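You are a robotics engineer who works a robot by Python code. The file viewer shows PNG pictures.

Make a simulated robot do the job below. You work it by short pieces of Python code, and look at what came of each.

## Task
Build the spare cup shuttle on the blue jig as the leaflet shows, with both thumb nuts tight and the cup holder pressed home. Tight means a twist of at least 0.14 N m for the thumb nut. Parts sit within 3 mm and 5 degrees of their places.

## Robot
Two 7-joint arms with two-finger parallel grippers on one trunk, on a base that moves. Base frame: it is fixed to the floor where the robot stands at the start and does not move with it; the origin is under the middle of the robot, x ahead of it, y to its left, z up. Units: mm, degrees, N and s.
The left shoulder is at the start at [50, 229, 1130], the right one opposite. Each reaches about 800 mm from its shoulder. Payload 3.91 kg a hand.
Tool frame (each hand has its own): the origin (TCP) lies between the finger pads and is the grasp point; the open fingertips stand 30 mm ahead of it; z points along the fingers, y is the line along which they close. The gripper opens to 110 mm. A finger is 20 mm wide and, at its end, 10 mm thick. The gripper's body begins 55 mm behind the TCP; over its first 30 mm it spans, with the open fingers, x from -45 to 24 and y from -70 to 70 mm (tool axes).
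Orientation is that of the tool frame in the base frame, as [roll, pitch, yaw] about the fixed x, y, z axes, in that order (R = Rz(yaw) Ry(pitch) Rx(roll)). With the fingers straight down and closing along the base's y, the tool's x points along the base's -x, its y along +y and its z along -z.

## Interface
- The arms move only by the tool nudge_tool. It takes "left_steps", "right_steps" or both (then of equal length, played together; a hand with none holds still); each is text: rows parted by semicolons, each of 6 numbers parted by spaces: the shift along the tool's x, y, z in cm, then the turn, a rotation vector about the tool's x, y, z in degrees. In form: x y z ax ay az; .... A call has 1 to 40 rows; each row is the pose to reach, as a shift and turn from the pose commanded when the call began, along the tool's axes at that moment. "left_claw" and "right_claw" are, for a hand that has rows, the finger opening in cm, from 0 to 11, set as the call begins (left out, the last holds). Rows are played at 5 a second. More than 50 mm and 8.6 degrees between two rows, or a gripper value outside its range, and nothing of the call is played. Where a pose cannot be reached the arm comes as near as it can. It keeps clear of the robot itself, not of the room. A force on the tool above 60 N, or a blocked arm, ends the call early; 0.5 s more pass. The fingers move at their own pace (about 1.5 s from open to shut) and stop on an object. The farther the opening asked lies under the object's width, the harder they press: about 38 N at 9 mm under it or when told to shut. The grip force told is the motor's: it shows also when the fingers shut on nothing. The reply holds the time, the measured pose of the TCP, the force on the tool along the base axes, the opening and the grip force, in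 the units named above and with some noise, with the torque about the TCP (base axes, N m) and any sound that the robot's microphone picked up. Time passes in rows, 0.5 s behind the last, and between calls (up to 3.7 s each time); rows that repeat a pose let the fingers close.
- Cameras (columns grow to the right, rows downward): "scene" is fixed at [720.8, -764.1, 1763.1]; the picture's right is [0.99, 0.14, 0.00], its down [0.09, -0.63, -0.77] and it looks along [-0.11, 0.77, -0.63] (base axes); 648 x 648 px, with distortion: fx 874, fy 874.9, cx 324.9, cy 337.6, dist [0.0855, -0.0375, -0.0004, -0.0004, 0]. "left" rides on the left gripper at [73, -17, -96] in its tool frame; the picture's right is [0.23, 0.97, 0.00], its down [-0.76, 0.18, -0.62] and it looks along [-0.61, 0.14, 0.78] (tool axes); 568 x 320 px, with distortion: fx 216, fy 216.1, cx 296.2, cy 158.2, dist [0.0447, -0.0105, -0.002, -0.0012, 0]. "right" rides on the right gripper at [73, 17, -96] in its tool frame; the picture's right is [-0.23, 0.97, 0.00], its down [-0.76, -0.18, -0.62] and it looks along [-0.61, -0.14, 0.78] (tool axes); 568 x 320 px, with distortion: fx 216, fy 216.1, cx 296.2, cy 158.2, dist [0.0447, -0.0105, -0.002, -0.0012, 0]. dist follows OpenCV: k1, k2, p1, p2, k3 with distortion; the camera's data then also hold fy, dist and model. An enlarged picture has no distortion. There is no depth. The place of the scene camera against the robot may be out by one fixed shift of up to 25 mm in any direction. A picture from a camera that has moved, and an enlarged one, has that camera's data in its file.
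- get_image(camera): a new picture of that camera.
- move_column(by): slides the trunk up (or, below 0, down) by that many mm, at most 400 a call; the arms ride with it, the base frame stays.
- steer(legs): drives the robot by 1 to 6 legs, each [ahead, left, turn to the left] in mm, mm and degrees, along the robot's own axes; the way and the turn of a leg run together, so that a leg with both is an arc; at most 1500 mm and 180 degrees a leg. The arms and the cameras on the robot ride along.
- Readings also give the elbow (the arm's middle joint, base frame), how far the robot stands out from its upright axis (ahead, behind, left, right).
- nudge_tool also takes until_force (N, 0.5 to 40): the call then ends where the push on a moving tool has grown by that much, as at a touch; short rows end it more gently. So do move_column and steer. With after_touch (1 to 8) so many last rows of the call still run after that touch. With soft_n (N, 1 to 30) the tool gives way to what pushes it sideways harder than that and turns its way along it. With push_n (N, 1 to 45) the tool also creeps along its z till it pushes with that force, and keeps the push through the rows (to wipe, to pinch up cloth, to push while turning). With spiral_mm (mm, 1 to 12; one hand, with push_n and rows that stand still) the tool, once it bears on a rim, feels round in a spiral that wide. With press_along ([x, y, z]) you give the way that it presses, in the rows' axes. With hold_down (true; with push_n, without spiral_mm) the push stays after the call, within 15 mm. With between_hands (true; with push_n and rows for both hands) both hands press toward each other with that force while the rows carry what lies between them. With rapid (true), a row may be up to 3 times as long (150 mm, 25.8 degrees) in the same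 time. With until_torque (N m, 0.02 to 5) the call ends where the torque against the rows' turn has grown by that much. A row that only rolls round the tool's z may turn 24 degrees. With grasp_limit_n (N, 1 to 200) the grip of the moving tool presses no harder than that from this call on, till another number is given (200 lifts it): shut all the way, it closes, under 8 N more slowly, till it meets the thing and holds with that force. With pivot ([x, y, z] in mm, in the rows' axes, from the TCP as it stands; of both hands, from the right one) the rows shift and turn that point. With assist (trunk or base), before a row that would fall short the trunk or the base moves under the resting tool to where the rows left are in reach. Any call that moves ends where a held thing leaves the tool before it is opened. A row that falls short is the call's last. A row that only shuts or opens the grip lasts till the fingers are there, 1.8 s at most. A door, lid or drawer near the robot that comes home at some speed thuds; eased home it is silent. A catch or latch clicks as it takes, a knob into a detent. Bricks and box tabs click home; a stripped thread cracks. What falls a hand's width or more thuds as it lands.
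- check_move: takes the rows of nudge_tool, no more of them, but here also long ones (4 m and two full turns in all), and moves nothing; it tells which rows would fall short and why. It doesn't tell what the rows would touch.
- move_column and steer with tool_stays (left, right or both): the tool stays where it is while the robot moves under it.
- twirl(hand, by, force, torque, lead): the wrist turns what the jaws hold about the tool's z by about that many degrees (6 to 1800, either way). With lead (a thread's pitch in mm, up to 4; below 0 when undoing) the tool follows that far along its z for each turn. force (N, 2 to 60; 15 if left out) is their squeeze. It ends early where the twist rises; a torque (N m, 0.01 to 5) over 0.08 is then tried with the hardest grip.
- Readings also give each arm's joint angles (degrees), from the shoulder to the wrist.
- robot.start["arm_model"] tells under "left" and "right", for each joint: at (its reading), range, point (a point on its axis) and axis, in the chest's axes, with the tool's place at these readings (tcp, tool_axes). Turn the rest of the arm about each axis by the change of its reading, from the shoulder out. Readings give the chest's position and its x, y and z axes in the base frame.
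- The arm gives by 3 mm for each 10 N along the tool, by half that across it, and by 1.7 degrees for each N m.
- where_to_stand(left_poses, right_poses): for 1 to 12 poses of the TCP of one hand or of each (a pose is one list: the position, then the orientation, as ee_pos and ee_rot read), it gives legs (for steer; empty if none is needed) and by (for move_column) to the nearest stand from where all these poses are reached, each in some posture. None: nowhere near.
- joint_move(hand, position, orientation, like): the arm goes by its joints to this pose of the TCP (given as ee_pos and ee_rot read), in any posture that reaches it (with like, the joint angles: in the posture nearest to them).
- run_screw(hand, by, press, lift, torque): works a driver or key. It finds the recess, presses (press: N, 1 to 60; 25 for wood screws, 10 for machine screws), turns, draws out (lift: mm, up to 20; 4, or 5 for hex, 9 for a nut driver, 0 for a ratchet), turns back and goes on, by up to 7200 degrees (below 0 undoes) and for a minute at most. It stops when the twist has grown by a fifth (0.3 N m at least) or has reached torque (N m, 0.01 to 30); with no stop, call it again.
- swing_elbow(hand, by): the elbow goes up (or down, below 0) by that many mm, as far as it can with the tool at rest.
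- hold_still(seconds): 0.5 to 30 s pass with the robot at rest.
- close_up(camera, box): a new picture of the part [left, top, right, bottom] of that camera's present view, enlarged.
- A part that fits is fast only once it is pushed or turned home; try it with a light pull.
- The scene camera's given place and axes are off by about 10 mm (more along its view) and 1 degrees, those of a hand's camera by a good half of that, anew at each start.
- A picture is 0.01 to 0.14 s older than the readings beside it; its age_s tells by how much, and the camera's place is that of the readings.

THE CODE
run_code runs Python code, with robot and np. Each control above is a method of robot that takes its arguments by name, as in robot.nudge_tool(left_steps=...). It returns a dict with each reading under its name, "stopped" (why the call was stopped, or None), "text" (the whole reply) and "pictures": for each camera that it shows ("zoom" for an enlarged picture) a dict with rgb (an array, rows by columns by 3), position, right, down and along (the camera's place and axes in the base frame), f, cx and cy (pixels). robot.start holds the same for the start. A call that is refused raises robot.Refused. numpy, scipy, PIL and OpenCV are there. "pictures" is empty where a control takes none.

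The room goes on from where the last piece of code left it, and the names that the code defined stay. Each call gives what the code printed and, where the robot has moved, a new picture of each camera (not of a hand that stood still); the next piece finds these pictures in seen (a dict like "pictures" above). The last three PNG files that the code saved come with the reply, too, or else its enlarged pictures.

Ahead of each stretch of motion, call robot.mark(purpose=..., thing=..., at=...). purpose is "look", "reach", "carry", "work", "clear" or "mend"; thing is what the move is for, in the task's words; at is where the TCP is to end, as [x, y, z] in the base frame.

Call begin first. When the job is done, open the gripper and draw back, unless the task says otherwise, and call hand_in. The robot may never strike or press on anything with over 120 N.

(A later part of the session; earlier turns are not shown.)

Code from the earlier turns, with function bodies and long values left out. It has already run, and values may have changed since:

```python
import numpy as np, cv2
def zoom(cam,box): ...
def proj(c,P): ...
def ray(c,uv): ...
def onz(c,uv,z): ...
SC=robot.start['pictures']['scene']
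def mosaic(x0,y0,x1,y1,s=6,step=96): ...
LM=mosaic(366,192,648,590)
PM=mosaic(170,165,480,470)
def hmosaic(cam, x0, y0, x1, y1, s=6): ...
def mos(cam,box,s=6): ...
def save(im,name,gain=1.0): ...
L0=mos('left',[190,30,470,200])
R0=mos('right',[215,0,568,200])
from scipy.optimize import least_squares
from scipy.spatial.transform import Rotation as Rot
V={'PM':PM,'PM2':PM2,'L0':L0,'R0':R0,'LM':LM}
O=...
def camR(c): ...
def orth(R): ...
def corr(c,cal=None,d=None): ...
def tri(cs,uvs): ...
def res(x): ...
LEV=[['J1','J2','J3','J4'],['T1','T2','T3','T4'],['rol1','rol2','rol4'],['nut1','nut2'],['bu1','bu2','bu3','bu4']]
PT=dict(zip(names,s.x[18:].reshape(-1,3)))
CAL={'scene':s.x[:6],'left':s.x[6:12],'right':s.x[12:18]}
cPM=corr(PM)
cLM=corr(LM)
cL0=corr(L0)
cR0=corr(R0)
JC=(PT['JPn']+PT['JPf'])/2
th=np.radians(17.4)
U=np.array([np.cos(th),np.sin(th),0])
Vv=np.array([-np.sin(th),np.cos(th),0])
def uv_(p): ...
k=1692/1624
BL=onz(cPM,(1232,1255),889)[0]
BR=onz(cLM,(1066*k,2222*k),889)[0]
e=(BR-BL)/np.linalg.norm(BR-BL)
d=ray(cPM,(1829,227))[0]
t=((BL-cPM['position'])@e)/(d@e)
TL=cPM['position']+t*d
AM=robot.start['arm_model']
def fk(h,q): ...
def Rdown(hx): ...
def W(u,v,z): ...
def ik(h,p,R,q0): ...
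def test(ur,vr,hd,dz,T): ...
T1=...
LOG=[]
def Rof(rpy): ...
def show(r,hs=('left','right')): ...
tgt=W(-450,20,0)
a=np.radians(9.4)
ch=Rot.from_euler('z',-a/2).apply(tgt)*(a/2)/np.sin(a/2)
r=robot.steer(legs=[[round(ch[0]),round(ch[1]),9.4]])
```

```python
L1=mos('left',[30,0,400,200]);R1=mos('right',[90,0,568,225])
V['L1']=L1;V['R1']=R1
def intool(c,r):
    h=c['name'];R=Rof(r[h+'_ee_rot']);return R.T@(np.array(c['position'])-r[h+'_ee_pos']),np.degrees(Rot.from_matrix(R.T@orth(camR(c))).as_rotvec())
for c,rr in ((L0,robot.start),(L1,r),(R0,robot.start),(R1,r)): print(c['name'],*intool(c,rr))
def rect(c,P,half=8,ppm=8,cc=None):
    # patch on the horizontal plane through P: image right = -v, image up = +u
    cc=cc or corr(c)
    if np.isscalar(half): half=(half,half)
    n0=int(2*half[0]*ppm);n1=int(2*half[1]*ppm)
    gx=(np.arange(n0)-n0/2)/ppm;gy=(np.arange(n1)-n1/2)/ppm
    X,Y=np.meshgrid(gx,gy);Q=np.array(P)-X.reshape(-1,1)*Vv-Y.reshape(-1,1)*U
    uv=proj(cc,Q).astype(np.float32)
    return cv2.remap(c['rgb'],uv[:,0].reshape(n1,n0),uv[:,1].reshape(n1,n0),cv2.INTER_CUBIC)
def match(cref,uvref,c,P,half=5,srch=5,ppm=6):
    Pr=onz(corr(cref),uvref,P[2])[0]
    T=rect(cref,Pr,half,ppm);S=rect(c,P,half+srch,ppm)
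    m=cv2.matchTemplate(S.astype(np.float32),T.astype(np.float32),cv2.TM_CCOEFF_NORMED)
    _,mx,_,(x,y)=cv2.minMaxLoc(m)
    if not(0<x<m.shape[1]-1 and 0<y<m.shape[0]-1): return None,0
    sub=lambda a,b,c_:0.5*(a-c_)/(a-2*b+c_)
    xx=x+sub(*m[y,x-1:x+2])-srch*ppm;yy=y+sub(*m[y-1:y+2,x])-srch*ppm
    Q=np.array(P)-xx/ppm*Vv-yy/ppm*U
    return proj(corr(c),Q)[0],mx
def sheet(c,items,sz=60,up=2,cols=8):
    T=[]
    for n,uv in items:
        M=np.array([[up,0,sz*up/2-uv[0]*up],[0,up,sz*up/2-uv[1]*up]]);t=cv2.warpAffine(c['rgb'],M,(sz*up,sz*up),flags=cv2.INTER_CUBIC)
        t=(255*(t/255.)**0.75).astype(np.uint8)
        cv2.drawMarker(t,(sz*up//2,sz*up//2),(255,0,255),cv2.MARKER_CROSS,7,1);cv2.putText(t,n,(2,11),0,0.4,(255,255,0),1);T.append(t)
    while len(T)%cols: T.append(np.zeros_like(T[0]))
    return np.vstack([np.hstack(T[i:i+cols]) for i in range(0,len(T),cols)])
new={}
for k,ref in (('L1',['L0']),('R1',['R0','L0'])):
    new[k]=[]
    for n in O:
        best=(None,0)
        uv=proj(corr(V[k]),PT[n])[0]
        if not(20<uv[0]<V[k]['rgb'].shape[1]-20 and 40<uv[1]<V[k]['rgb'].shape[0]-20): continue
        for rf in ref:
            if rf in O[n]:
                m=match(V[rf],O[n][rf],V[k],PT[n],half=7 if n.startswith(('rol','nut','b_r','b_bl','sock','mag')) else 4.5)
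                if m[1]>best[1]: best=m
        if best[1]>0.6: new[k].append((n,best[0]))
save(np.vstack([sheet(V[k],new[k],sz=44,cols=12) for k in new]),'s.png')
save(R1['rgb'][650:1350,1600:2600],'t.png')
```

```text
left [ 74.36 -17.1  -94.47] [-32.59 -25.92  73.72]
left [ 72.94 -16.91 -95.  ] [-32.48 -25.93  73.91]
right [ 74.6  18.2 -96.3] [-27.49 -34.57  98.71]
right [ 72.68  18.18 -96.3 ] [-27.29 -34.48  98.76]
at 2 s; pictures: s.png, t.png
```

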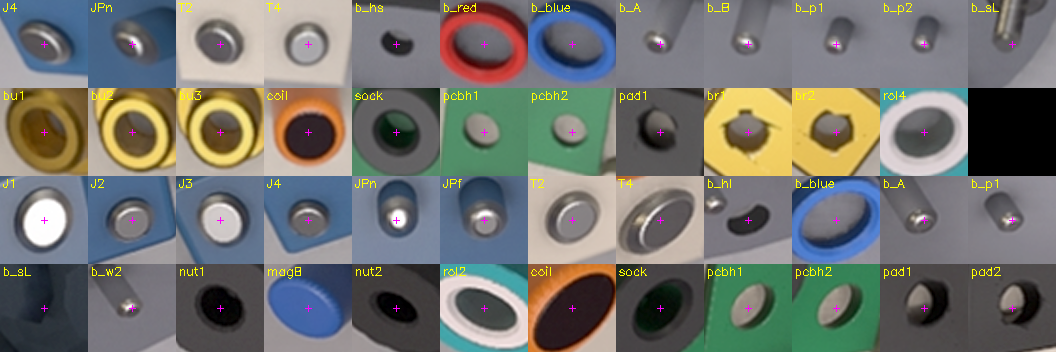

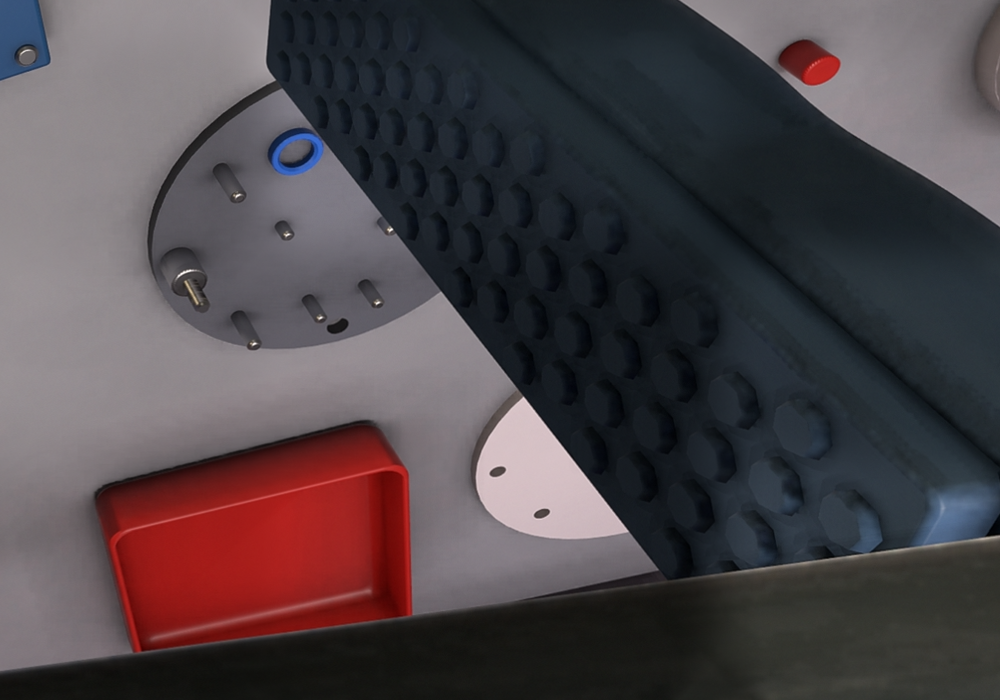

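```python
for k in new:
    for n,uv in new[k]:
        if n!='b_sL': O[n][k]=tuple(uv)
O['magR']=dict(PM=(1075,371),R1=(1600+821,650+68))
O['b_D']=dict(PM=(1371,698),R1=(1600+254,650+345))
O['b_sR']=dict(PM=(1253,719),R1=(1600+202,650+306))
O['b_w1']['R1']=(1600+321,650+317)
from scipy.sparse import lil_matrix
def BA(sp=0.3,sr=0.05,verbose=True):
    global CAL,PT
    names=[n for n in O if len(O[n])>=2]
    hv=[k for k in V if V[k]['name']!='scene' and any(k in O[n] for n in names)]
    P0=np.array([PT[n] if n in PT else tri([corr(V[k]) for k in O[n]],list(O[n].values())) for n in names])
    obs={k:([i for i,n in enumerate(names) if k in O[n]],np.array([O[n][k] for n in names if k in O[n]],float)) for k in V}
    lev=[[names.index(n) for n in g if n in names] for g in LEV]
    def res(x):
        cal={'scene':x[:6],'left':x[6:12],'right':x[12:18]}
        D=x[18:18+6*len(hv)].reshape(-1,6);P=x[18+6*len(hv):].reshape(-1,3)
        r=[x[:3]/15,x[3:6]/0.8,x[6:9]/3.5,x[9:12]/0.4,x[12:15]/3.5,x[15:18]/0.4,(D/np.array([sp]*3+[sr]*3)).ravel()]
        for g in lev: r.append((P[g,2]-P[g,2].mean())/0.05)
        for k,(ii,uv) in obs.items():
            if len(ii):
                e=(proj(corr(V[k],cal,D[hv.index(k)] if k in hv else None),P[ii])-uv).ravel()/V[k].get('sig',0.8)
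                r.append(e/(1+e*e/6)**0.25)
        return np.concatenate(r)
    x0=np.r_[CAL['scene'],CAL['left'],CAL['right'],np.concatenate([V[k].get('d',np.zeros(6)) for k in hv]),P0.ravel()]
    s=least_squares(res,x0,method='lm');x=s.x
    CAL={'scene':x[:6],'left':x[6:12],'right':x[12:18]}
    for i,k in enumerate(hv): V[k]['d']=x[18+6*i:24+6*i]
    PT.update(dict(zip(names,x[18+6*len(hv):].reshape(-1,3))))
    if verbose:
        sd=np.sqrt(np.diag(np.linalg.inv(s.jac.T@s.jac)))
        for i,k in enumerate(CAL): print(k,CAL[k],'+-',sd[6*i:6*i+6])
        for k,(ii,uv) in obs.items():
            if len(ii):
                e=proj(corr(V[k]),np.array([PT[names[i]] for i in ii]))-uv;en=np.linalg.norm(e,axis=1)
                print(k,len(ii),'rms %.2f'%np.sqrt((en**2).mean()),'worst',names[ii[en.argmax()]],'%.1f'%en.max(),V[k].get('d',''))
LEV=[['J1','J2','J3','J4'],['T1','T2','T3','T4'],['rol1','rol2','rol3','rol4'],['nut1','nut2'],['bu1','bu2','bu3','bu4'],['b_A','b_B','b_C','b_D'],['b_p1','b_p2'],['b_w1','b_w2'],['b_sL','b_sR'],['magR','magB']]
BA()
for n in ['J1','J4','JPn','JPf']+[n for n in PT if n.startswith('b_')]: print(n,uv_(PT[n]),end='; ')
```

```text
scene [ -8.13 -23.86   0.78  -0.01   0.06  -0.63] +- [4.33 3.02 4.87 0.05 0.12 0.1 ]
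left [ 3.49  5.93 -3.02 -0.73  0.35  0.3 ] +- [2.21 2.4  2.41 0.11 0.1  0.12]
right [-3.71 -5.01  5.03 -0.22 -0.07  0.25] +- [2.32 2.47 2.48 0.1  0.1  0.12]
PM 39 rms 0.79 worst b_red 2.1 
PM2 4 rms 0.38 worst rol2 0.6 
L0 31 rms 0.46 worst J1 1.2 [-0.01  0.06 -0.04 -0.   -0.01 -0.02]
R0 23 rms 0.78 worst b_blue 1.6 [ 0.07 -0.05 -0.32  0.01  0.    0.  ]
L1 22 rms 0.58 worst pcbh2 0.9 [ 0.03 -0.02  0.09  0.01 -0.    0.02]
R1 27 rms 0.96 worst pad2 3.3 [-0.09  0.01  0.27 -0.01 -0.01 -0.01]
J1 [-73.72  82.6  907.69]; J4 [ 79.49 -81.57 907.68]; JPn [-56.93   0.48 915.43]; JPf [ 62.64   0.46 915.19]; b_hs [144.18 182.41 892.54]; b_hl [263.85 181.33 892.37]; b_red [165.21 195.29 895.93]; b_blue [164.84 169.94 896.54]; b_A [164.68 143.95 911.42]; b_B [165.43 221.61 911.42]; b_C [243.29 220.58 911.43]; b_p1 [200.71 163.43 899.27]; b_p2 [213.07 201.18 899.27]; b_sL [204.69 241.79 922.25]; b_w1 [243.75 170.94 905.5 ]; b_w2 [244.07 192.93 905.5 ]; b_D [242.52 142.68 911.42]; b_sR [203.44 122.91 922.25];
at 2 s; pictures: none, as the robot has not moved
```

```python
MS={'left':[],'right':[]}
for c,rr in ((L0,robot.start),(L1,r),(R0,robot.start),(R1,r)): MS[c['name']].append(np.r_[intool(c,rr)])
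def mount(h):
    a=np.mean(MS[h],0);n=len(MS[h]);p0=np.array([73.2,-17 if h=='left' else 17,-95.8])
    return (a[:3]*n+p0*4)/(n+4),Rot.from_rotvec(np.radians(a[3:])).as_matrix()
def toolof(c):
    pm,Rm=mount(c['name']);R=orth(camR(c))@Rm.T;return np.array(c['position'])-R@pm,R
def pose(h):
    c=dict(robot.get_image(camera=h)['pictures'][h],name=h);return toolof(c)
def hxof(R): return (np.degrees(np.arctan2(R[1,0],R[0,0]))-17.4+180)%360-180
def Rt(hx): return Rdown(hx+17.4)
def six(h,wps,start=None):
    p0,R0_=start or pose(h);out=[np.zeros(6)];Rl=R0_
    for w in wps:
        P,R=w if isinstance(w,tuple) else (w,None)
        if R is None: R=Rl
        elif np.isscalar(R): R=Rt(R)
        Rl=R
        out.append(np.r_[R0_.T@(np.array(P)-p0),np.degrees(Rot.from_matrix(R0_.T@R).as_rotvec())])
    return np.array(out)
def curve(S,bl):
    pts=[S[0]]
    for i in range(1,len(S)-1):
        a,b,c=S[i-1],S[i],S[i+1];la=np.linalg.norm((b-a)[:3])+1e-6;lc=np.linalg.norm((c-b)[:3])+1e-6
        A=b+(a-b)*min(bl/la,0.5);C=b+(c-b)*min(bl/lc,0.5)
        for t in np.linspace(0,1,15): pts.append((1-t)**2*A+2*t*(1-t)*b+t*t*C)
    pts.append(S[-1]);return np.array(pts)
def timed(S,v=200,bl=60,n=None,ramp=0.6,w=36):
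    C=curve(S,bl);d=np.diff(C,axis=0)
    s=np.r_[0,np.cumsum(np.maximum(np.linalg.norm(d[:,:3],axis=1)/v,np.linalg.norm(d[:,3:],axis=1)/w)+1e-9)]
    T=s[-1]+ramp if s[-1]>ramp else 2*np.sqrt(s[-1]*ramp)
    N=n or max(1,int(np.ceil(T/0.2)));T=N*0.2;rp=min(ramp,T/2)
    tt=np.linspace(0,T,N*50+1);vel=np.minimum(1,np.minimum(tt,T-tt)/rp);ss=np.cumsum(vel);ss=ss/ss[-1]*s[-1]
    si=ss[50::50];si[-1]=s[-1]
    return np.stack([np.interp(si,s,C[:,k]) for k in range(6)],1)
def txt(rows): return '; '.join(' '.join('%.3f'%x for x in np.r_[q[:3]/10,q[3:]]) for q in rows)
def after(r,hs):
    for h in hs:
        c=dict(robot.get_image(camera=h)['pictures'][h],name=h);MS[h].append(np.r_[intool(c,r)])
    show(r,hs)
    for h in hs:
        p,R=pose(h);print('   cam-pose',uv_(p),'hx %.2f tilt %.2f %.2f'%(hxof(R),np.degrees(R[:,2]@U),np.degrees(R[:,2]@Vv)),'elbow',uv_(r[h+'_elbow']).round(0))
def go(left=None,right=None,lc=None,rc=None,v=200,bl=60,dry=False,hold=0,chk=True,**kw):
    Ss={h:six(h,w) for h,w in (('left',left),('right',right)) if w is not None}
    N=max(len(timed(S,v,bl)) for S in Ss.values())
    a={}
    for h,S in Ss.items():
        rows=timed(S,v,bl,n=N);rows=np.vstack([rows]+[rows[-1:]]*hold);a[h+'_steps']=txt(rows)
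    if dry or chk:
        c=robot.check_move(**a)
        if dry: print(N,c['text']);return c
        if not okmove(c): print('NOT RUN',c['text']);raise RuntimeError('check')
    if lc is not None: a['left_claw']=lc/10
    if rc is not None: a['right_claw']=rc/10
    r=robot.nudge_tool(**a,**kw);after(r,list(Ss));return r
mid=(PT['b_B']+PT['b_w1'])/2;m=uv_(mid)
c=go(left=[(W(m[0]-20,m[1]+8,1060),-123),(W(m[0],m[1],975),-123)],right=[(W(-190,-300,1040),100)],dry=True);print({k:v for k,v in c.items() if k!='text'})
```

```text
15 left hand would fall short: row 11, 12, 13, 14, 15 (row 11: joint 1, 2 at its end (1 is at the shoulder); short by 14.0 mm and 2.0 degrees; another posture of the arm reaches the last pose; with assist the robot looks for a place from which the rows are in reach)
{'stopped': None, 'left hand would fall short': 'row 11, 12, 13, 14, 15 (row 11: joint 1, 2 at its end (1 is at the shoulder); short by 14.0 mm and 2.0 degrees; another posture of the arm reaches the last pose; with assist the robot looks for a place from which the rows are in reach)', 'pictures': {}}
at 2 s; pictures: scene
```

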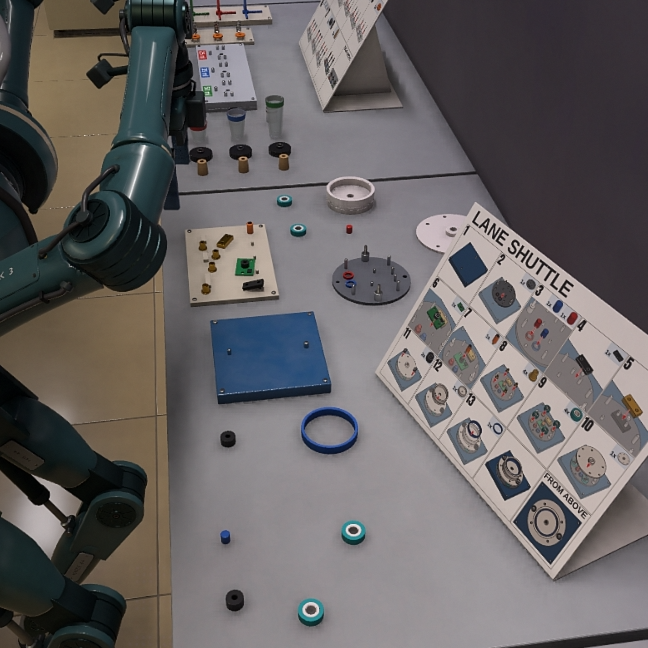

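```python
def okmove(c): return not any('short' in k for k in c)
def chest(r): 
    return np.array(r['chest position']),orth(np.array(r['chest axes']).T)
def ikw(h,P,R,q0,r=None):
    c,Rc=chest(r or LOG[-1]);return ik(h,Rc.T@(P-c),Rc.T@R,np.array(q0,float))
Pg=W(m[0],m[1],985)
q,e,mg=ikw('left',Pg,Rt(-123),[93,32,-100,56,-83,85,-92]);print(q,e,mg)
q0=np.array(r['left_joint angles']);c,Rc=chest(r)
for t in np.linspace(0,1,9):
    P,R,pts,_=fk('left',q0+(q-q0)*t);print('%.2f'%t,uv_(c+Rc@P).round(0),'tilt %.0f'%np.degrees(np.arccos(-R[2,2])),'elbow',uv_(c+Rc@pts[3]).round(0))
for n,u,v,z,hx in [('bu1',-84,182,935,-90),('bu4',-82,314,935,-90),('bu4up',-82,314,990,-90),('rol4',85,467,922,-90),('magR',193,343,926,-90)]:
    for dz in (0,80):
        qq,e,mg=ikw('left',W(u,v,z-dz),Rt(hx),[85,50,-95,120,-95,85,-40]);print(n,dz,qq.round(0),round(e,1),round(mg))
cc=robot.check_move(right_steps=txt(timed(six('right',[(W(-190,-300,1040),100)]))));print(cc)
```

```text
[  99.15   25.79 -102.56   45.83  -78.13   89.66  -95.79] 0.0008057658203007411 25.343434762688688
0.00 [-102.  313. 1219.] tilt 0 elbow [-328.  488. 1314.]
0.12 [ -74.  385. 1195.] tilt 15 elbow [-342.  525. 1252.]
0.25 [ -42.  430. 1140.] tilt 27 elbow [-332.  544. 1185.]
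0.38 [  -0.  434. 1071.] tilt 36 elbow [-298.  543. 1126.]
0.50 [  46.  397. 1006.] tilt 41 elbow [-247.  522. 1086.]
0.62 [ 90. 335. 959.] tilt 40 elbow [-188.  485. 1072.]
0.75 [127. 270. 937.] tilt 33 elbow [-133.  436. 1084.]
0.88 [163. 221. 942.] tilt 19 elbow [ -91.  378. 1120.]
1.00 [205. 196. 985.] tilt 0 elbow [ -71.  316. 1173.]
bu1 0 [  98.   60. -101.  131.  -89.   85.  -11.] 0.0 13
bu1 80 [  80.   59.  -98.  128. -104.   81.  -11.] 0.0 16
bu4 0 [ 82.  85. -83. 129. -91.  90. -38.] 0.0 15
bu4 80 [  61.   83.  -78.  127. -103.   79.  -37.] 0.0 17
bu4up 0 [100.  85. -90. 129. -83.  97. -38.] 0.0 15
bu4up 80 [ 74.  85. -81. 129. -95.  86. -38.] 0.0 15
rol4 0 [ 90.  71. -94.  75. -89.  86. -78.] 0.0 29
rol4 80 [ 75.  69. -87.  72. -92.  77. -79.] 0.0 38
magR 0 [ 92.  42. -98.  49. -84.  86. -76.] 0.0 29
magR 80 [ 81.  40. -92.  45. -89.  79. -77.] 0.0 36
{'stopped': None, 'text': 'every row is in reach', 'every row is in reach': '', 'pictures': {}}
at 2 s; pictures: scene
```

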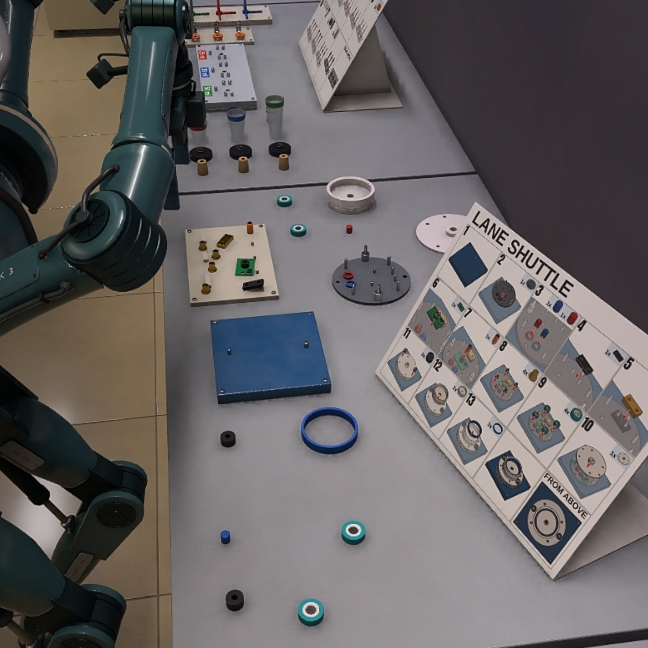

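```python
Pg=W(175,210,1090)
q,e,mg=ikw('left',Pg,Rt(-123),[93,32,-100,56,-83,85,-92]);print(q,e,mg)
zs=[]
for t in np.linspace(0,1,9):
    P,R,pts,_=fk('left',q0+(q-q0)*t);zs.append(uv_(c+Rc@P).round(0))
print(np.array(zs).T)
assert min(z[2] for z in zs)>1020
robot.mark(purpose='reach',thing='base plate',at=W(m[0],m[1],925).round(0).tolist())
r=robot.joint_move(hand='left',position=Pg.tolist(),orientation=Rot.from_matrix(Rt(-123)).as_euler('xyz',degrees=True).tolist(),like=q.tolist())
after(r,['left'])
V['L2']=mos('left',[60,0,480,215])
r=go(left=[(W(m[0],m[1],1020),-123),(W(m[0],m[1],968),-123)],right=[(W(-190,-300,1040),100)],rc=30)
V['L3']=mos('left',[130,0,470,215])
save(V['L3'],'a.png')
```

```text
[ 113.94   29.13 -110.17   52.26  -68.75   96.55  -94.22] 0.001287381743652172 18.445797755761987
[[-102.  -82.  -55.  -16.   30.   73.  110.  143.  175.]
 [ 313.  383.  422.  421.  382.  322.  262.  222.  210.]
 [1219. 1199. 1151. 1095. 1047. 1019. 1014. 1034. 1090.]]
Traceback (most recent call last):
  File "code16", line 8, in <module>
    assert min(z[2] for z in zs)>1020
           ^^^^^^^^^^^^^^^^^^^^^^^^^^
AssertionError
at 2 s; pictures: none, as the robot has not moved
```

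```python
Pg=W(175,210,1120)
q,e,mg=ikw('left',Pg,Rt(-123),[93,32,-100,56,-83,85,-92]);print(q,e,mg)
robot.mark(purpose='reach',thing='base plate',at=W(m[0],m[1],925).round(0).tolist())
r=robot.joint_move(hand='left',position=Pg.tolist(),orientation=Rot.from_matrix(Rt(-123)).as_euler('xyz',degrees=True).tolist(),like=q.tolist())
after(r,['left'])
V['L2']=mos('left',[60,0,480,215])
r=go(left=[(W(m[0],m[1],1020),-123),(W(m[0],m[1],968),-123)],right=[(W(-190,-300,1040),100)],rc=30)
V['L3']=mos('left',[130,0,470,215])
save(V['L3'],'a.png')
```

```text
[ 116.13   26.96 -110.12   47.8   -67.76   99.99  -96.2 ] 0.012370942292807817 15.012017862502475
t=6.7 left uvz [ 175.7  209.8 1120.3] hx -123.0 tilt(u,v) -0.1 0.1 F [0.0, 0.3, 0.0] T [0.01, 0.0, -0.02] w 109.9 g 0.0 q [116, 27, -108, 47, -70, 101, -96]
   cam-pose [ 173.72  211.3  1120.33] hx -122.89 tilt -0.16 0.05 elbow [ -93.  327. 1245.]
left joints allow a turn about the tool's z of: [70.0, -270.0] | right joints allow a turn about the tool's z of: [220.0, -120.0]
t=9.7 left uvz [208.6 196.8 967.1] hx -123.0 tilt(u,v) 0.3 -0.1 F [-1.0, 0.7, 0.6] T [0.01, -0.02, 0.02] w 109.9 g 0.0 q [100, 25, -109, 45, -73, 86, -97]
t=9.7 right uvz [-190.1 -297.3 1041.1] hx 100.0 tilt(u,v) 0.0 0.0 F [-0.4, 0.1, 0.5] T [-0.01, 0.02, 0.01] w 30.4 g 0.1 q [120, 75, -99, 134, -71, 99, -49]
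   cam-pose [207.74 198.44 967.06] hx -122.93 tilt 0.25 -0.08 elbow [ -67.  314. 1174.]
   cam-pose [-191.11 -297.98 1041.44] hx 100.00 tilt 0.09 -0.05 elbow [-389. -515. 1174.]
at 10 s; pictures: scene, right, left
```

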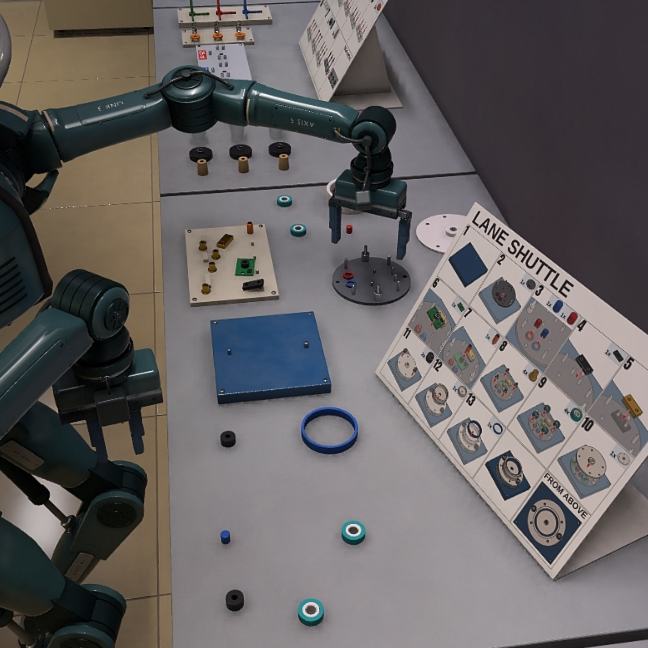

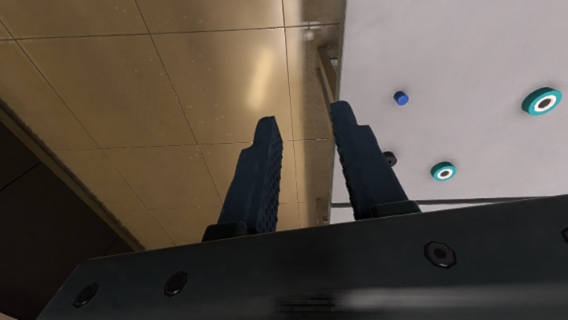

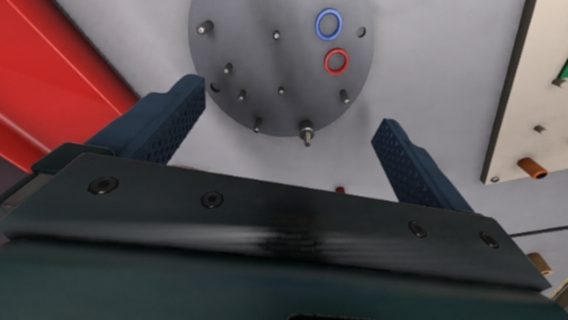

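View /workdir/runs/start0/a.png

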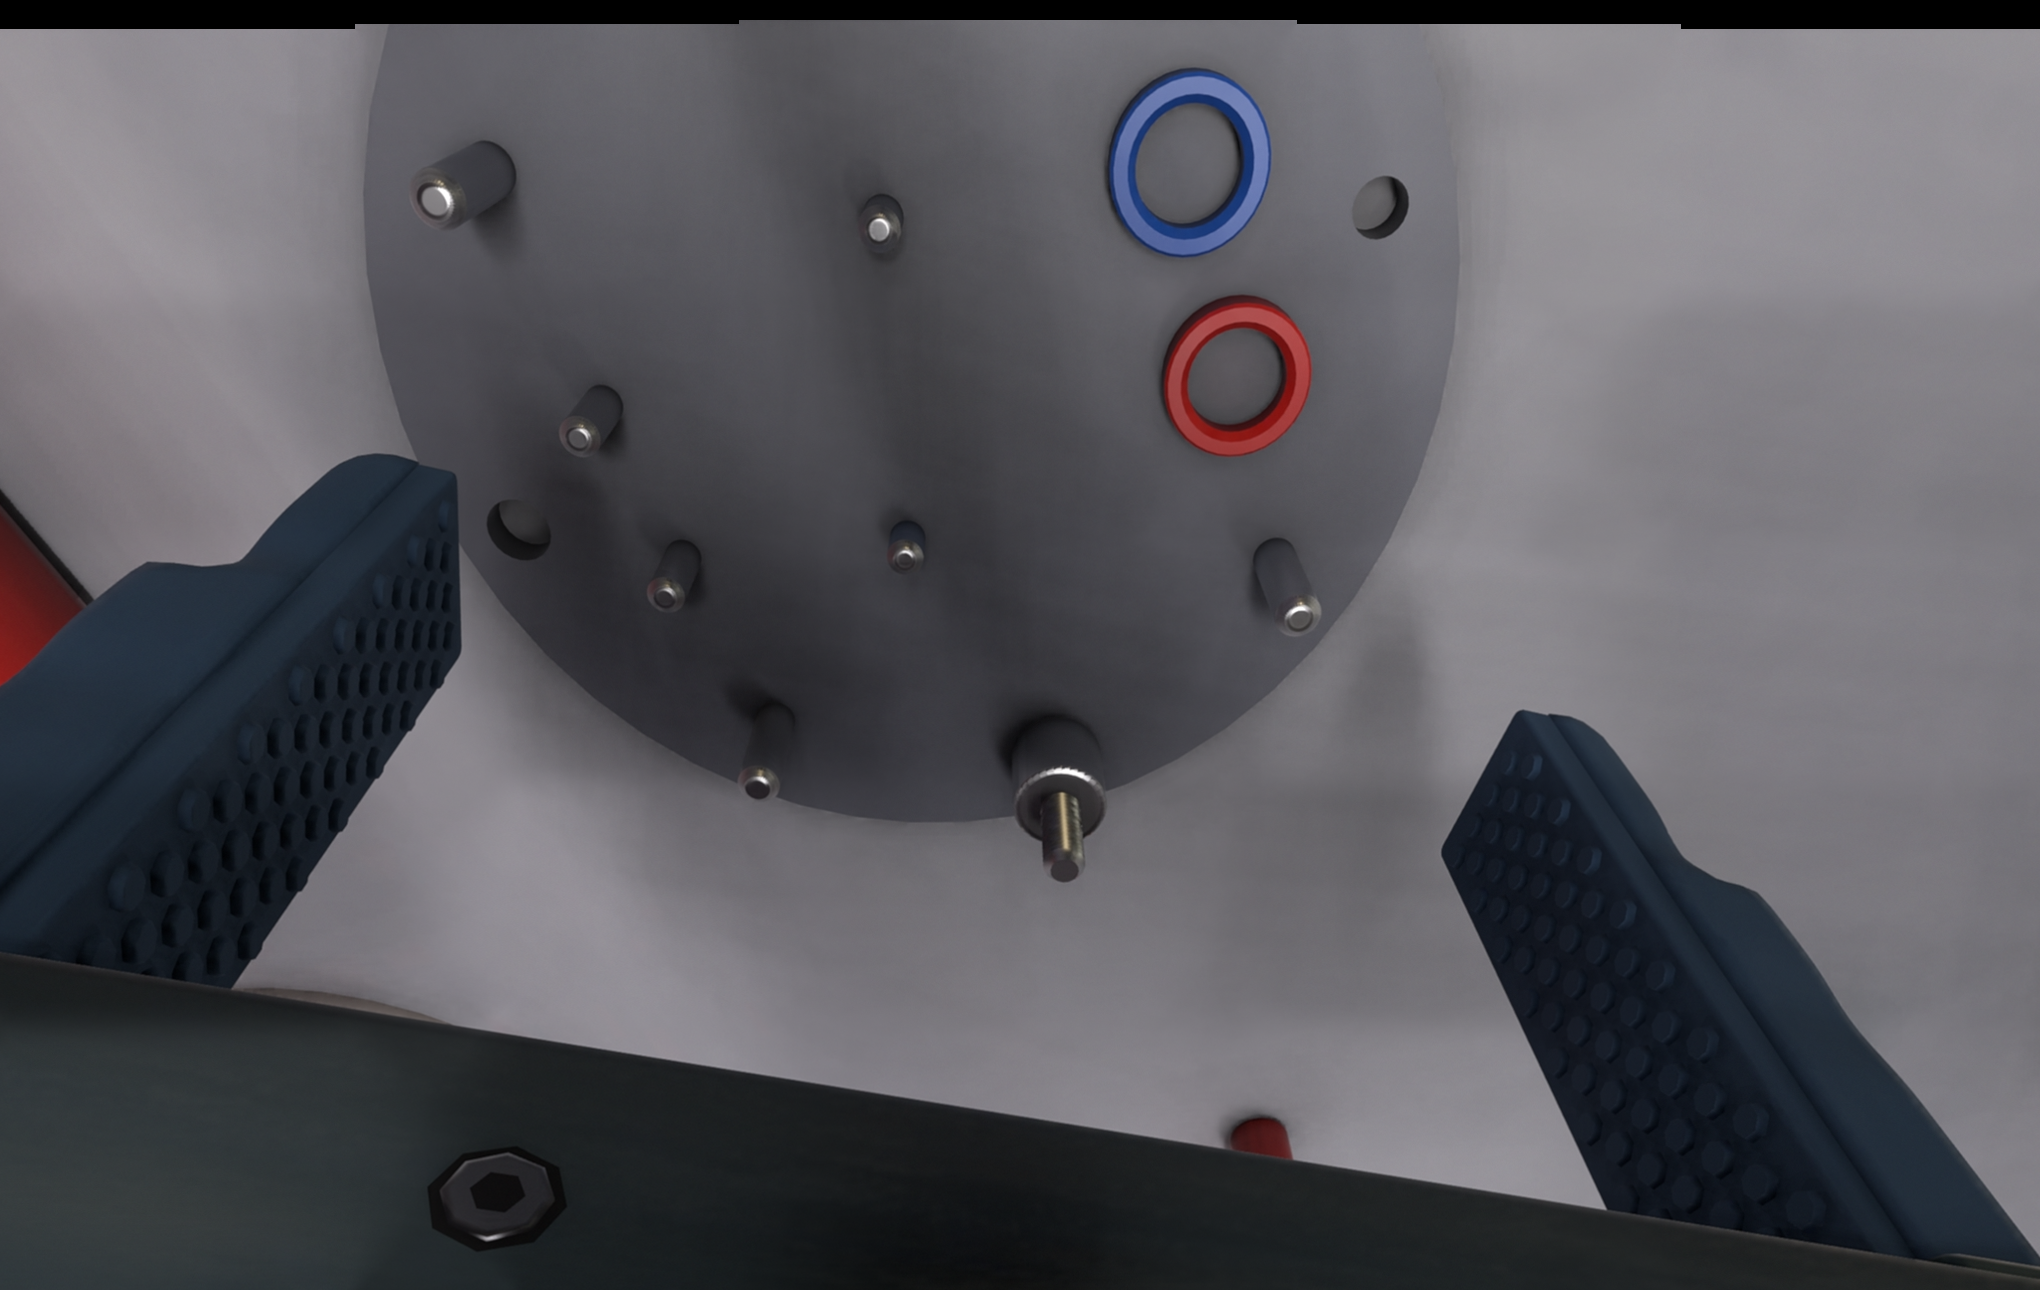

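```python
print(np.array(MS['left']));print(np.array(MS['right']))
def fkpose(h,r):
    c,Rc=chest(r);P,R,_,_=fk(h,r[h+'_joint angles']);return c+Rc@P,Rc@R
for rr in LOG[-2:]: print(uv_(fkpose('left',rr)[0]))
def pred(c,ns=None):
    out=[]
    for n in ns or PT:
        cc=corr(c)
        if (PT[n]-cc['position'])@cc['along']<20: continue
        uv=proj(cc,PT[n])[0]
        if 5<uv[0]<c['rgb'].shape[1]-5 and 5<uv[1]<c['rgb'].shape[0]-5: out.append((n,uv))
    return out
print([(n,u.round(0).tolist()) for n,u in pred(V['L3'])])
print([(n,u.round(0).tolist()) for n,u in pred(V['L2'])])
save(V['L2']['rgb'][:1100,300:],'b.png')
```

```text
[[ 74.36 -17.1  -94.47 -32.59 -25.92  73.72]
 [ 72.94 -16.91 -95.   -32.48 -25.93  73.91]
 [ 72.97 -14.39 -95.53 -32.59 -25.76  73.7 ]
 [ 72.2  -15.   -95.45 -32.59 -25.76  73.72]]
[[ 74.6   18.2  -96.3  -27.49 -34.57  98.71]
 [ 72.68  18.18 -96.3  -27.29 -34.48  98.76]
 [ 72.94  15.96 -96.3  -27.56 -34.49  98.77]]
[ 174.78  210.09 1120.42]
[208.24 196.36 969.97]
[('b_hs', [1399.0, 262.0]), ('b_hl', [547.0, 572.0]), ('b_red', [1257.0, 433.0]), ('b_blue', [1214.0, 226.0]), ('b_B', [1318.0, 662.0]), ('b_C', [783.0, 823.0]), ('b_p1', [910.0, 288.0]), ('b_p2', [930.0, 602.0]), ('b_sL', [1085.0, 906.0]), ('b_w1', [613.0, 489.0]), ('b_w2', [695.0, 641.0]), ('magR', [1281.0, 1206.0]), ('b_D', [477.0, 261.0])]
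[('T4', [2067.0, 706.0]), ('b_hs', [1468.0, 100.0]), ('b_hl', [978.0, 302.0]), ('b_red', [1397.0, 205.0]), ('b_blue', [1356.0, 75.0]), ('b_B', [1437.0, 344.0]), ('b_C', [1124.0, 460.0]), ('b_p1', [1186.0, 111.0]), ('b_p2', [1210.0, 316.0]), ('b_sL', [1307.0, 505.0]), ('b_w1', [1018.0, 234.0]), ('b_w2', [1067.0, 337.0]), ('bu3', [2509.0, 254.0]), ('coil', [2184.0, 655.0]), ('sock', [2271.0, 142.0]), ('pcbh1', [2282.0, 26.0]), ('pcbh2', [2185.0, 242.0]), ('br1', [2401.0, 423.0]), ('br2', [2341.0, 512.0]), ('rol4', [1900.0, 988.0]), ('magR', [1482.0, 794.0]), ('b_D', [943.0, 88.0])]
at 10 s; pictures: none, as the robot has not moved
```

View /workdir/runs/start0/b.png

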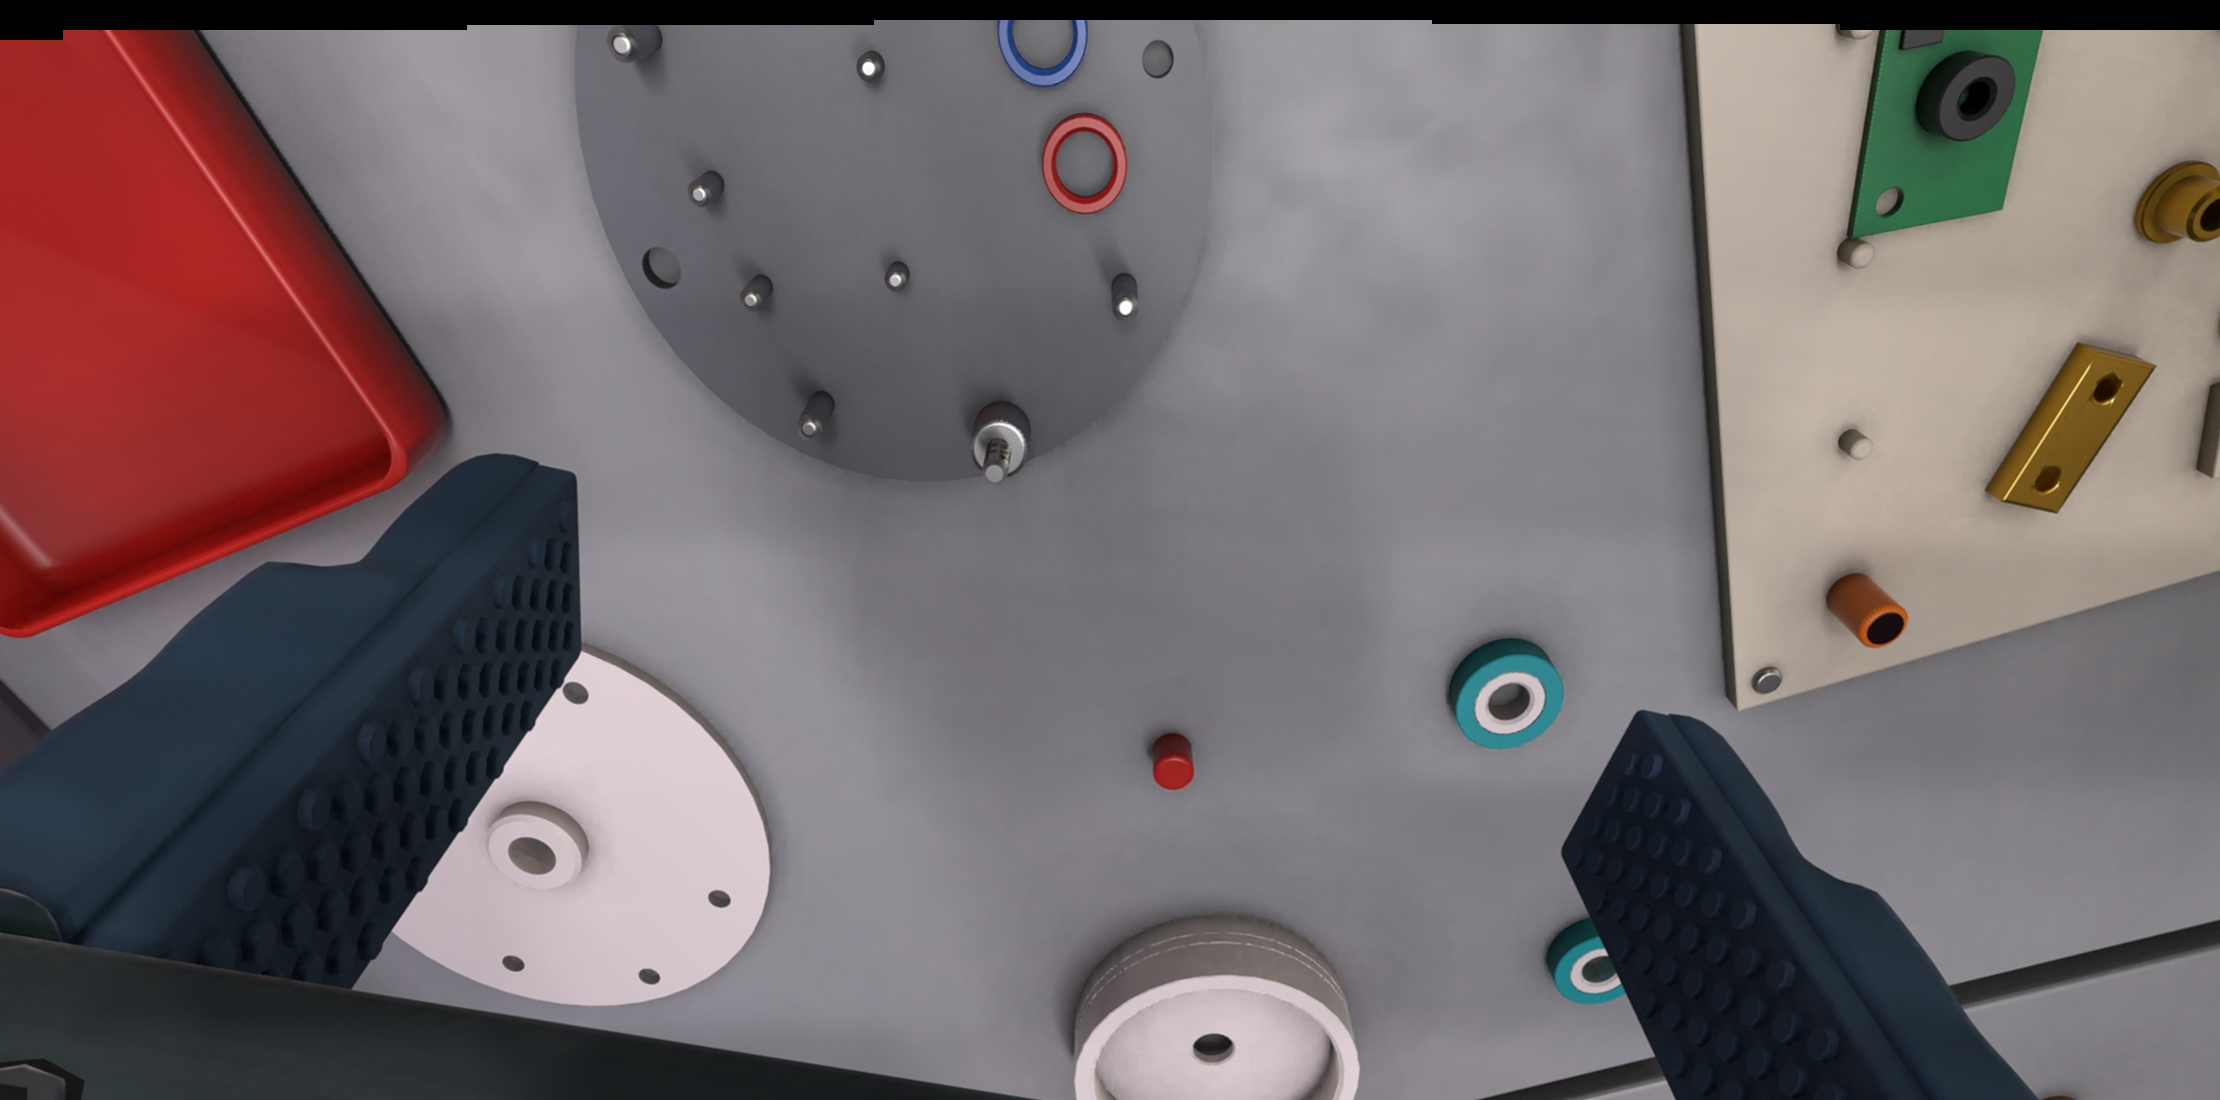

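```python
def add(k,d,off=(0,0),sc=1):
    for n,uv in d.items(): O.setdefault(n,{})[k]=(uv[0]/sc+off[0],uv[1]/sc+off[1])
add('L3',dict(b_D=(435,199),b_p1=(879,229),b_blue=(1188,164),b_red=(1236,379),b_hs=(1380.5,207.5),b_hl=(519,529),b_w1=(578,438.5),b_w2=(664.5,596),b_p2=(905,558.5),b_B=(1299,618),b_C=(757.5,787),b_sL=(1064,869)))
add('L2',dict(b_D=(621.5,44.5),b_p1=(868.5,68),b_red=(1085,164),b_hs=(1157.5,58.5),b_hl=(661.5,267.5),b_w1=(699,193.5),b_w2=(750.5,299.5),b_p2=(895.5,279.5),b_B=(1125.5,307.5),b_C=(808.5,427.5),b_sL=(994.5,473.5),
   T4=(1768,681),coil=(1885,627),sock=(1973,98),pcbh2=(1889.5,201.5),br1=(2108,389),br2=(2048,480),rol3=(1509,702),magR=(1173.5,772),tb=(532,855.5),t1=(719,898.5),t2=(649,976),t3=(513,963.5),t4=(575,692.5),cup=(1213,1047)),off=(300,0))
add('PM',dict(rol3=(769,379),tb=(1697,387),t1=(1543.5,355.5),t2=(1645,313),cup=(1081,186),t5=(1606,489)))
O['b_red']['PM']=(1070,659.5);O['b_blue']['PM']=(1084,708.5)
BA()
for n in ['J1','J4','JPn','JPf','tb','t1','t2','cup','magR','rol3']+[n for n in PT if n.startswith('b_')]: print(n,uv_(PT[n]),end='; ')
print()
for k,obs in (('L3',[(456,474),(461,655),(1521,710),(1441,853)]),('R0',[(0,0),(59,922),(1131,528),(1116,714)])):
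    p,R=toolof(V[k]);cc=corr(dict(V[k],d=None))
    for Q,uv in zip([(10,-55,30),(-10,-55,30),(10,55,30),(-10,55,30)],obs):
        d=R.T@ray(cc,uv)[0];o=R.T@(cc['position']-p)
        print(k,Q,proj(cc,p+R@np.array(Q))[0].round(0),uv,o+d*(30-o[2])/d[2])
```

```text
scene [ -5.34 -20.4   -8.26  -0.03   0.18  -0.58] +- [2.63 2.22 2.92 0.04 0.08 0.07]
left [-0.03  8.45 -0.76 -0.83  0.21  0.39] +- [0.66 1.65 1.96 0.07 0.07 0.08]
right [-6.72 -1.23  7.85 -0.27 -0.15  0.35] +- [0.94 1.74 2.01 0.07 0.07 0.09]
PM 44 rms 0.65 worst b_red 1.4 
PM2 4 rms 0.41 worst rol2 0.6 
L0 31 rms 0.50 worst pad2 1.1 [-0.05  0.06  0.02  0.01  0.01 -0.  ]
R0 23 rms 0.80 worst b_C 1.6 [ 0.08 -0.05 -0.3   0.01  0.   -0.  ]
L1 22 rms 0.74 worst pcbh2 1.5 [ 0.04 -0.07  0.    0.01  0.01  0.05]
R1 27 rms 1.06 worst pad2 3.3 [-0.07 -0.01  0.25 -0.01 -0.01 -0.  ]
L2 23 rms 0.47 worst sock 1.0 [ 0.14  0.49 -0.01  0.06 -0.03 -0.03]
L3 12 rms 0.56 worst b_hl 1.1 [-0.14 -0.42  0.03 -0.03  0.01 -0.02]
J1 [-69.56  77.85 906.29]; J4 [ 84.01 -87.38 906.29]; JPn [-52.86  -4.6  913.96]; JPf [ 67.25  -4.92 913.84]; tb [392.34 301.4  898.83]; t1 [353.53 340.65 889.77]; t2 [392.72 361.03 889.73]; cup [222.38 448.45 901.  ]; magR [200.63 341.6  897.72]; rol3 [104.81 354.29 895.28]; b_hs [149.61 177.89 891.01]; b_hl [269.62 176.46 890.75]; b_red [170.72 190.23 894.45]; b_blue [170.49 164.94 894.87]; b_A [170.05 138.94 910.1 ]; b_B [171.03 216.94 910.09]; b_C [249.22 215.85 910.1 ]; b_p1 [206.35 158.36 897.94]; b_p2 [218.84 196.27 897.94]; b_sL [210.5  237.2  920.98]; b_w1 [249.55 165.82 904.3 ]; b_w2 [249.76 187.76 904.31]; b_D [248.23 137.7  910.09]; b_sR [208.96 117.76 920.98]; 
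L3 (10, -55, 30) [475. 483.] (456, 474) [ 10.49 -56.88  30.  ]
L3 (-10, -55, 30) [480. 660.] (461, 655) [ -9.89 -57.02  30.  ]
L3 (10, 55, 30) [1478.  698.] (1521, 710) [ 9.67 60.56 30.  ]
L3 (-10, 55, 30) [1404.  840.] (1441, 853) [-10.83  60.33  30.  ]
R0 (10, -55, 30) [ 31. 794.] (0, 0) [ 74.07 -26.37  30.  ]
R0 (-10, -55, 30) [108. 936.] (59, 922) [ -6.7  -59.62  30.  ]
R0 (10, 55, 30) [1095.  563.] (1131, 528) [12.75 58.06 30.  ]
R0 (-10, 55, 30) [1085.  742.] (1116, 714) [-7.28 57.92 30.  ]
at 10 s; pictures: none, as the robot has not moved
```

```python
S3=mos('scene',[320,205,420,310]);V['S3']=S3
V['R3']=mos('right',[240,60,568,200])
save(np.hstack([cv2.resize(S3['rgb'][100:400,30:600],None,fx=2,fy=2,interpolation=cv2.INTER_CUBIC)]),'a.png',1.5)
save(V['R3'],'b.png',1.3)
print([(n,u.round(0).tolist()) for n,u in pred(V['R3'])])
```

```text
[('magB', [934.0, 269.0]), ('nut2', [862.0, 630.0]), ('rol1', [1727.0, 299.0]), ('rol2', [1183.0, 695.0])]
at 10 s; pictures: a.png, b.png
```

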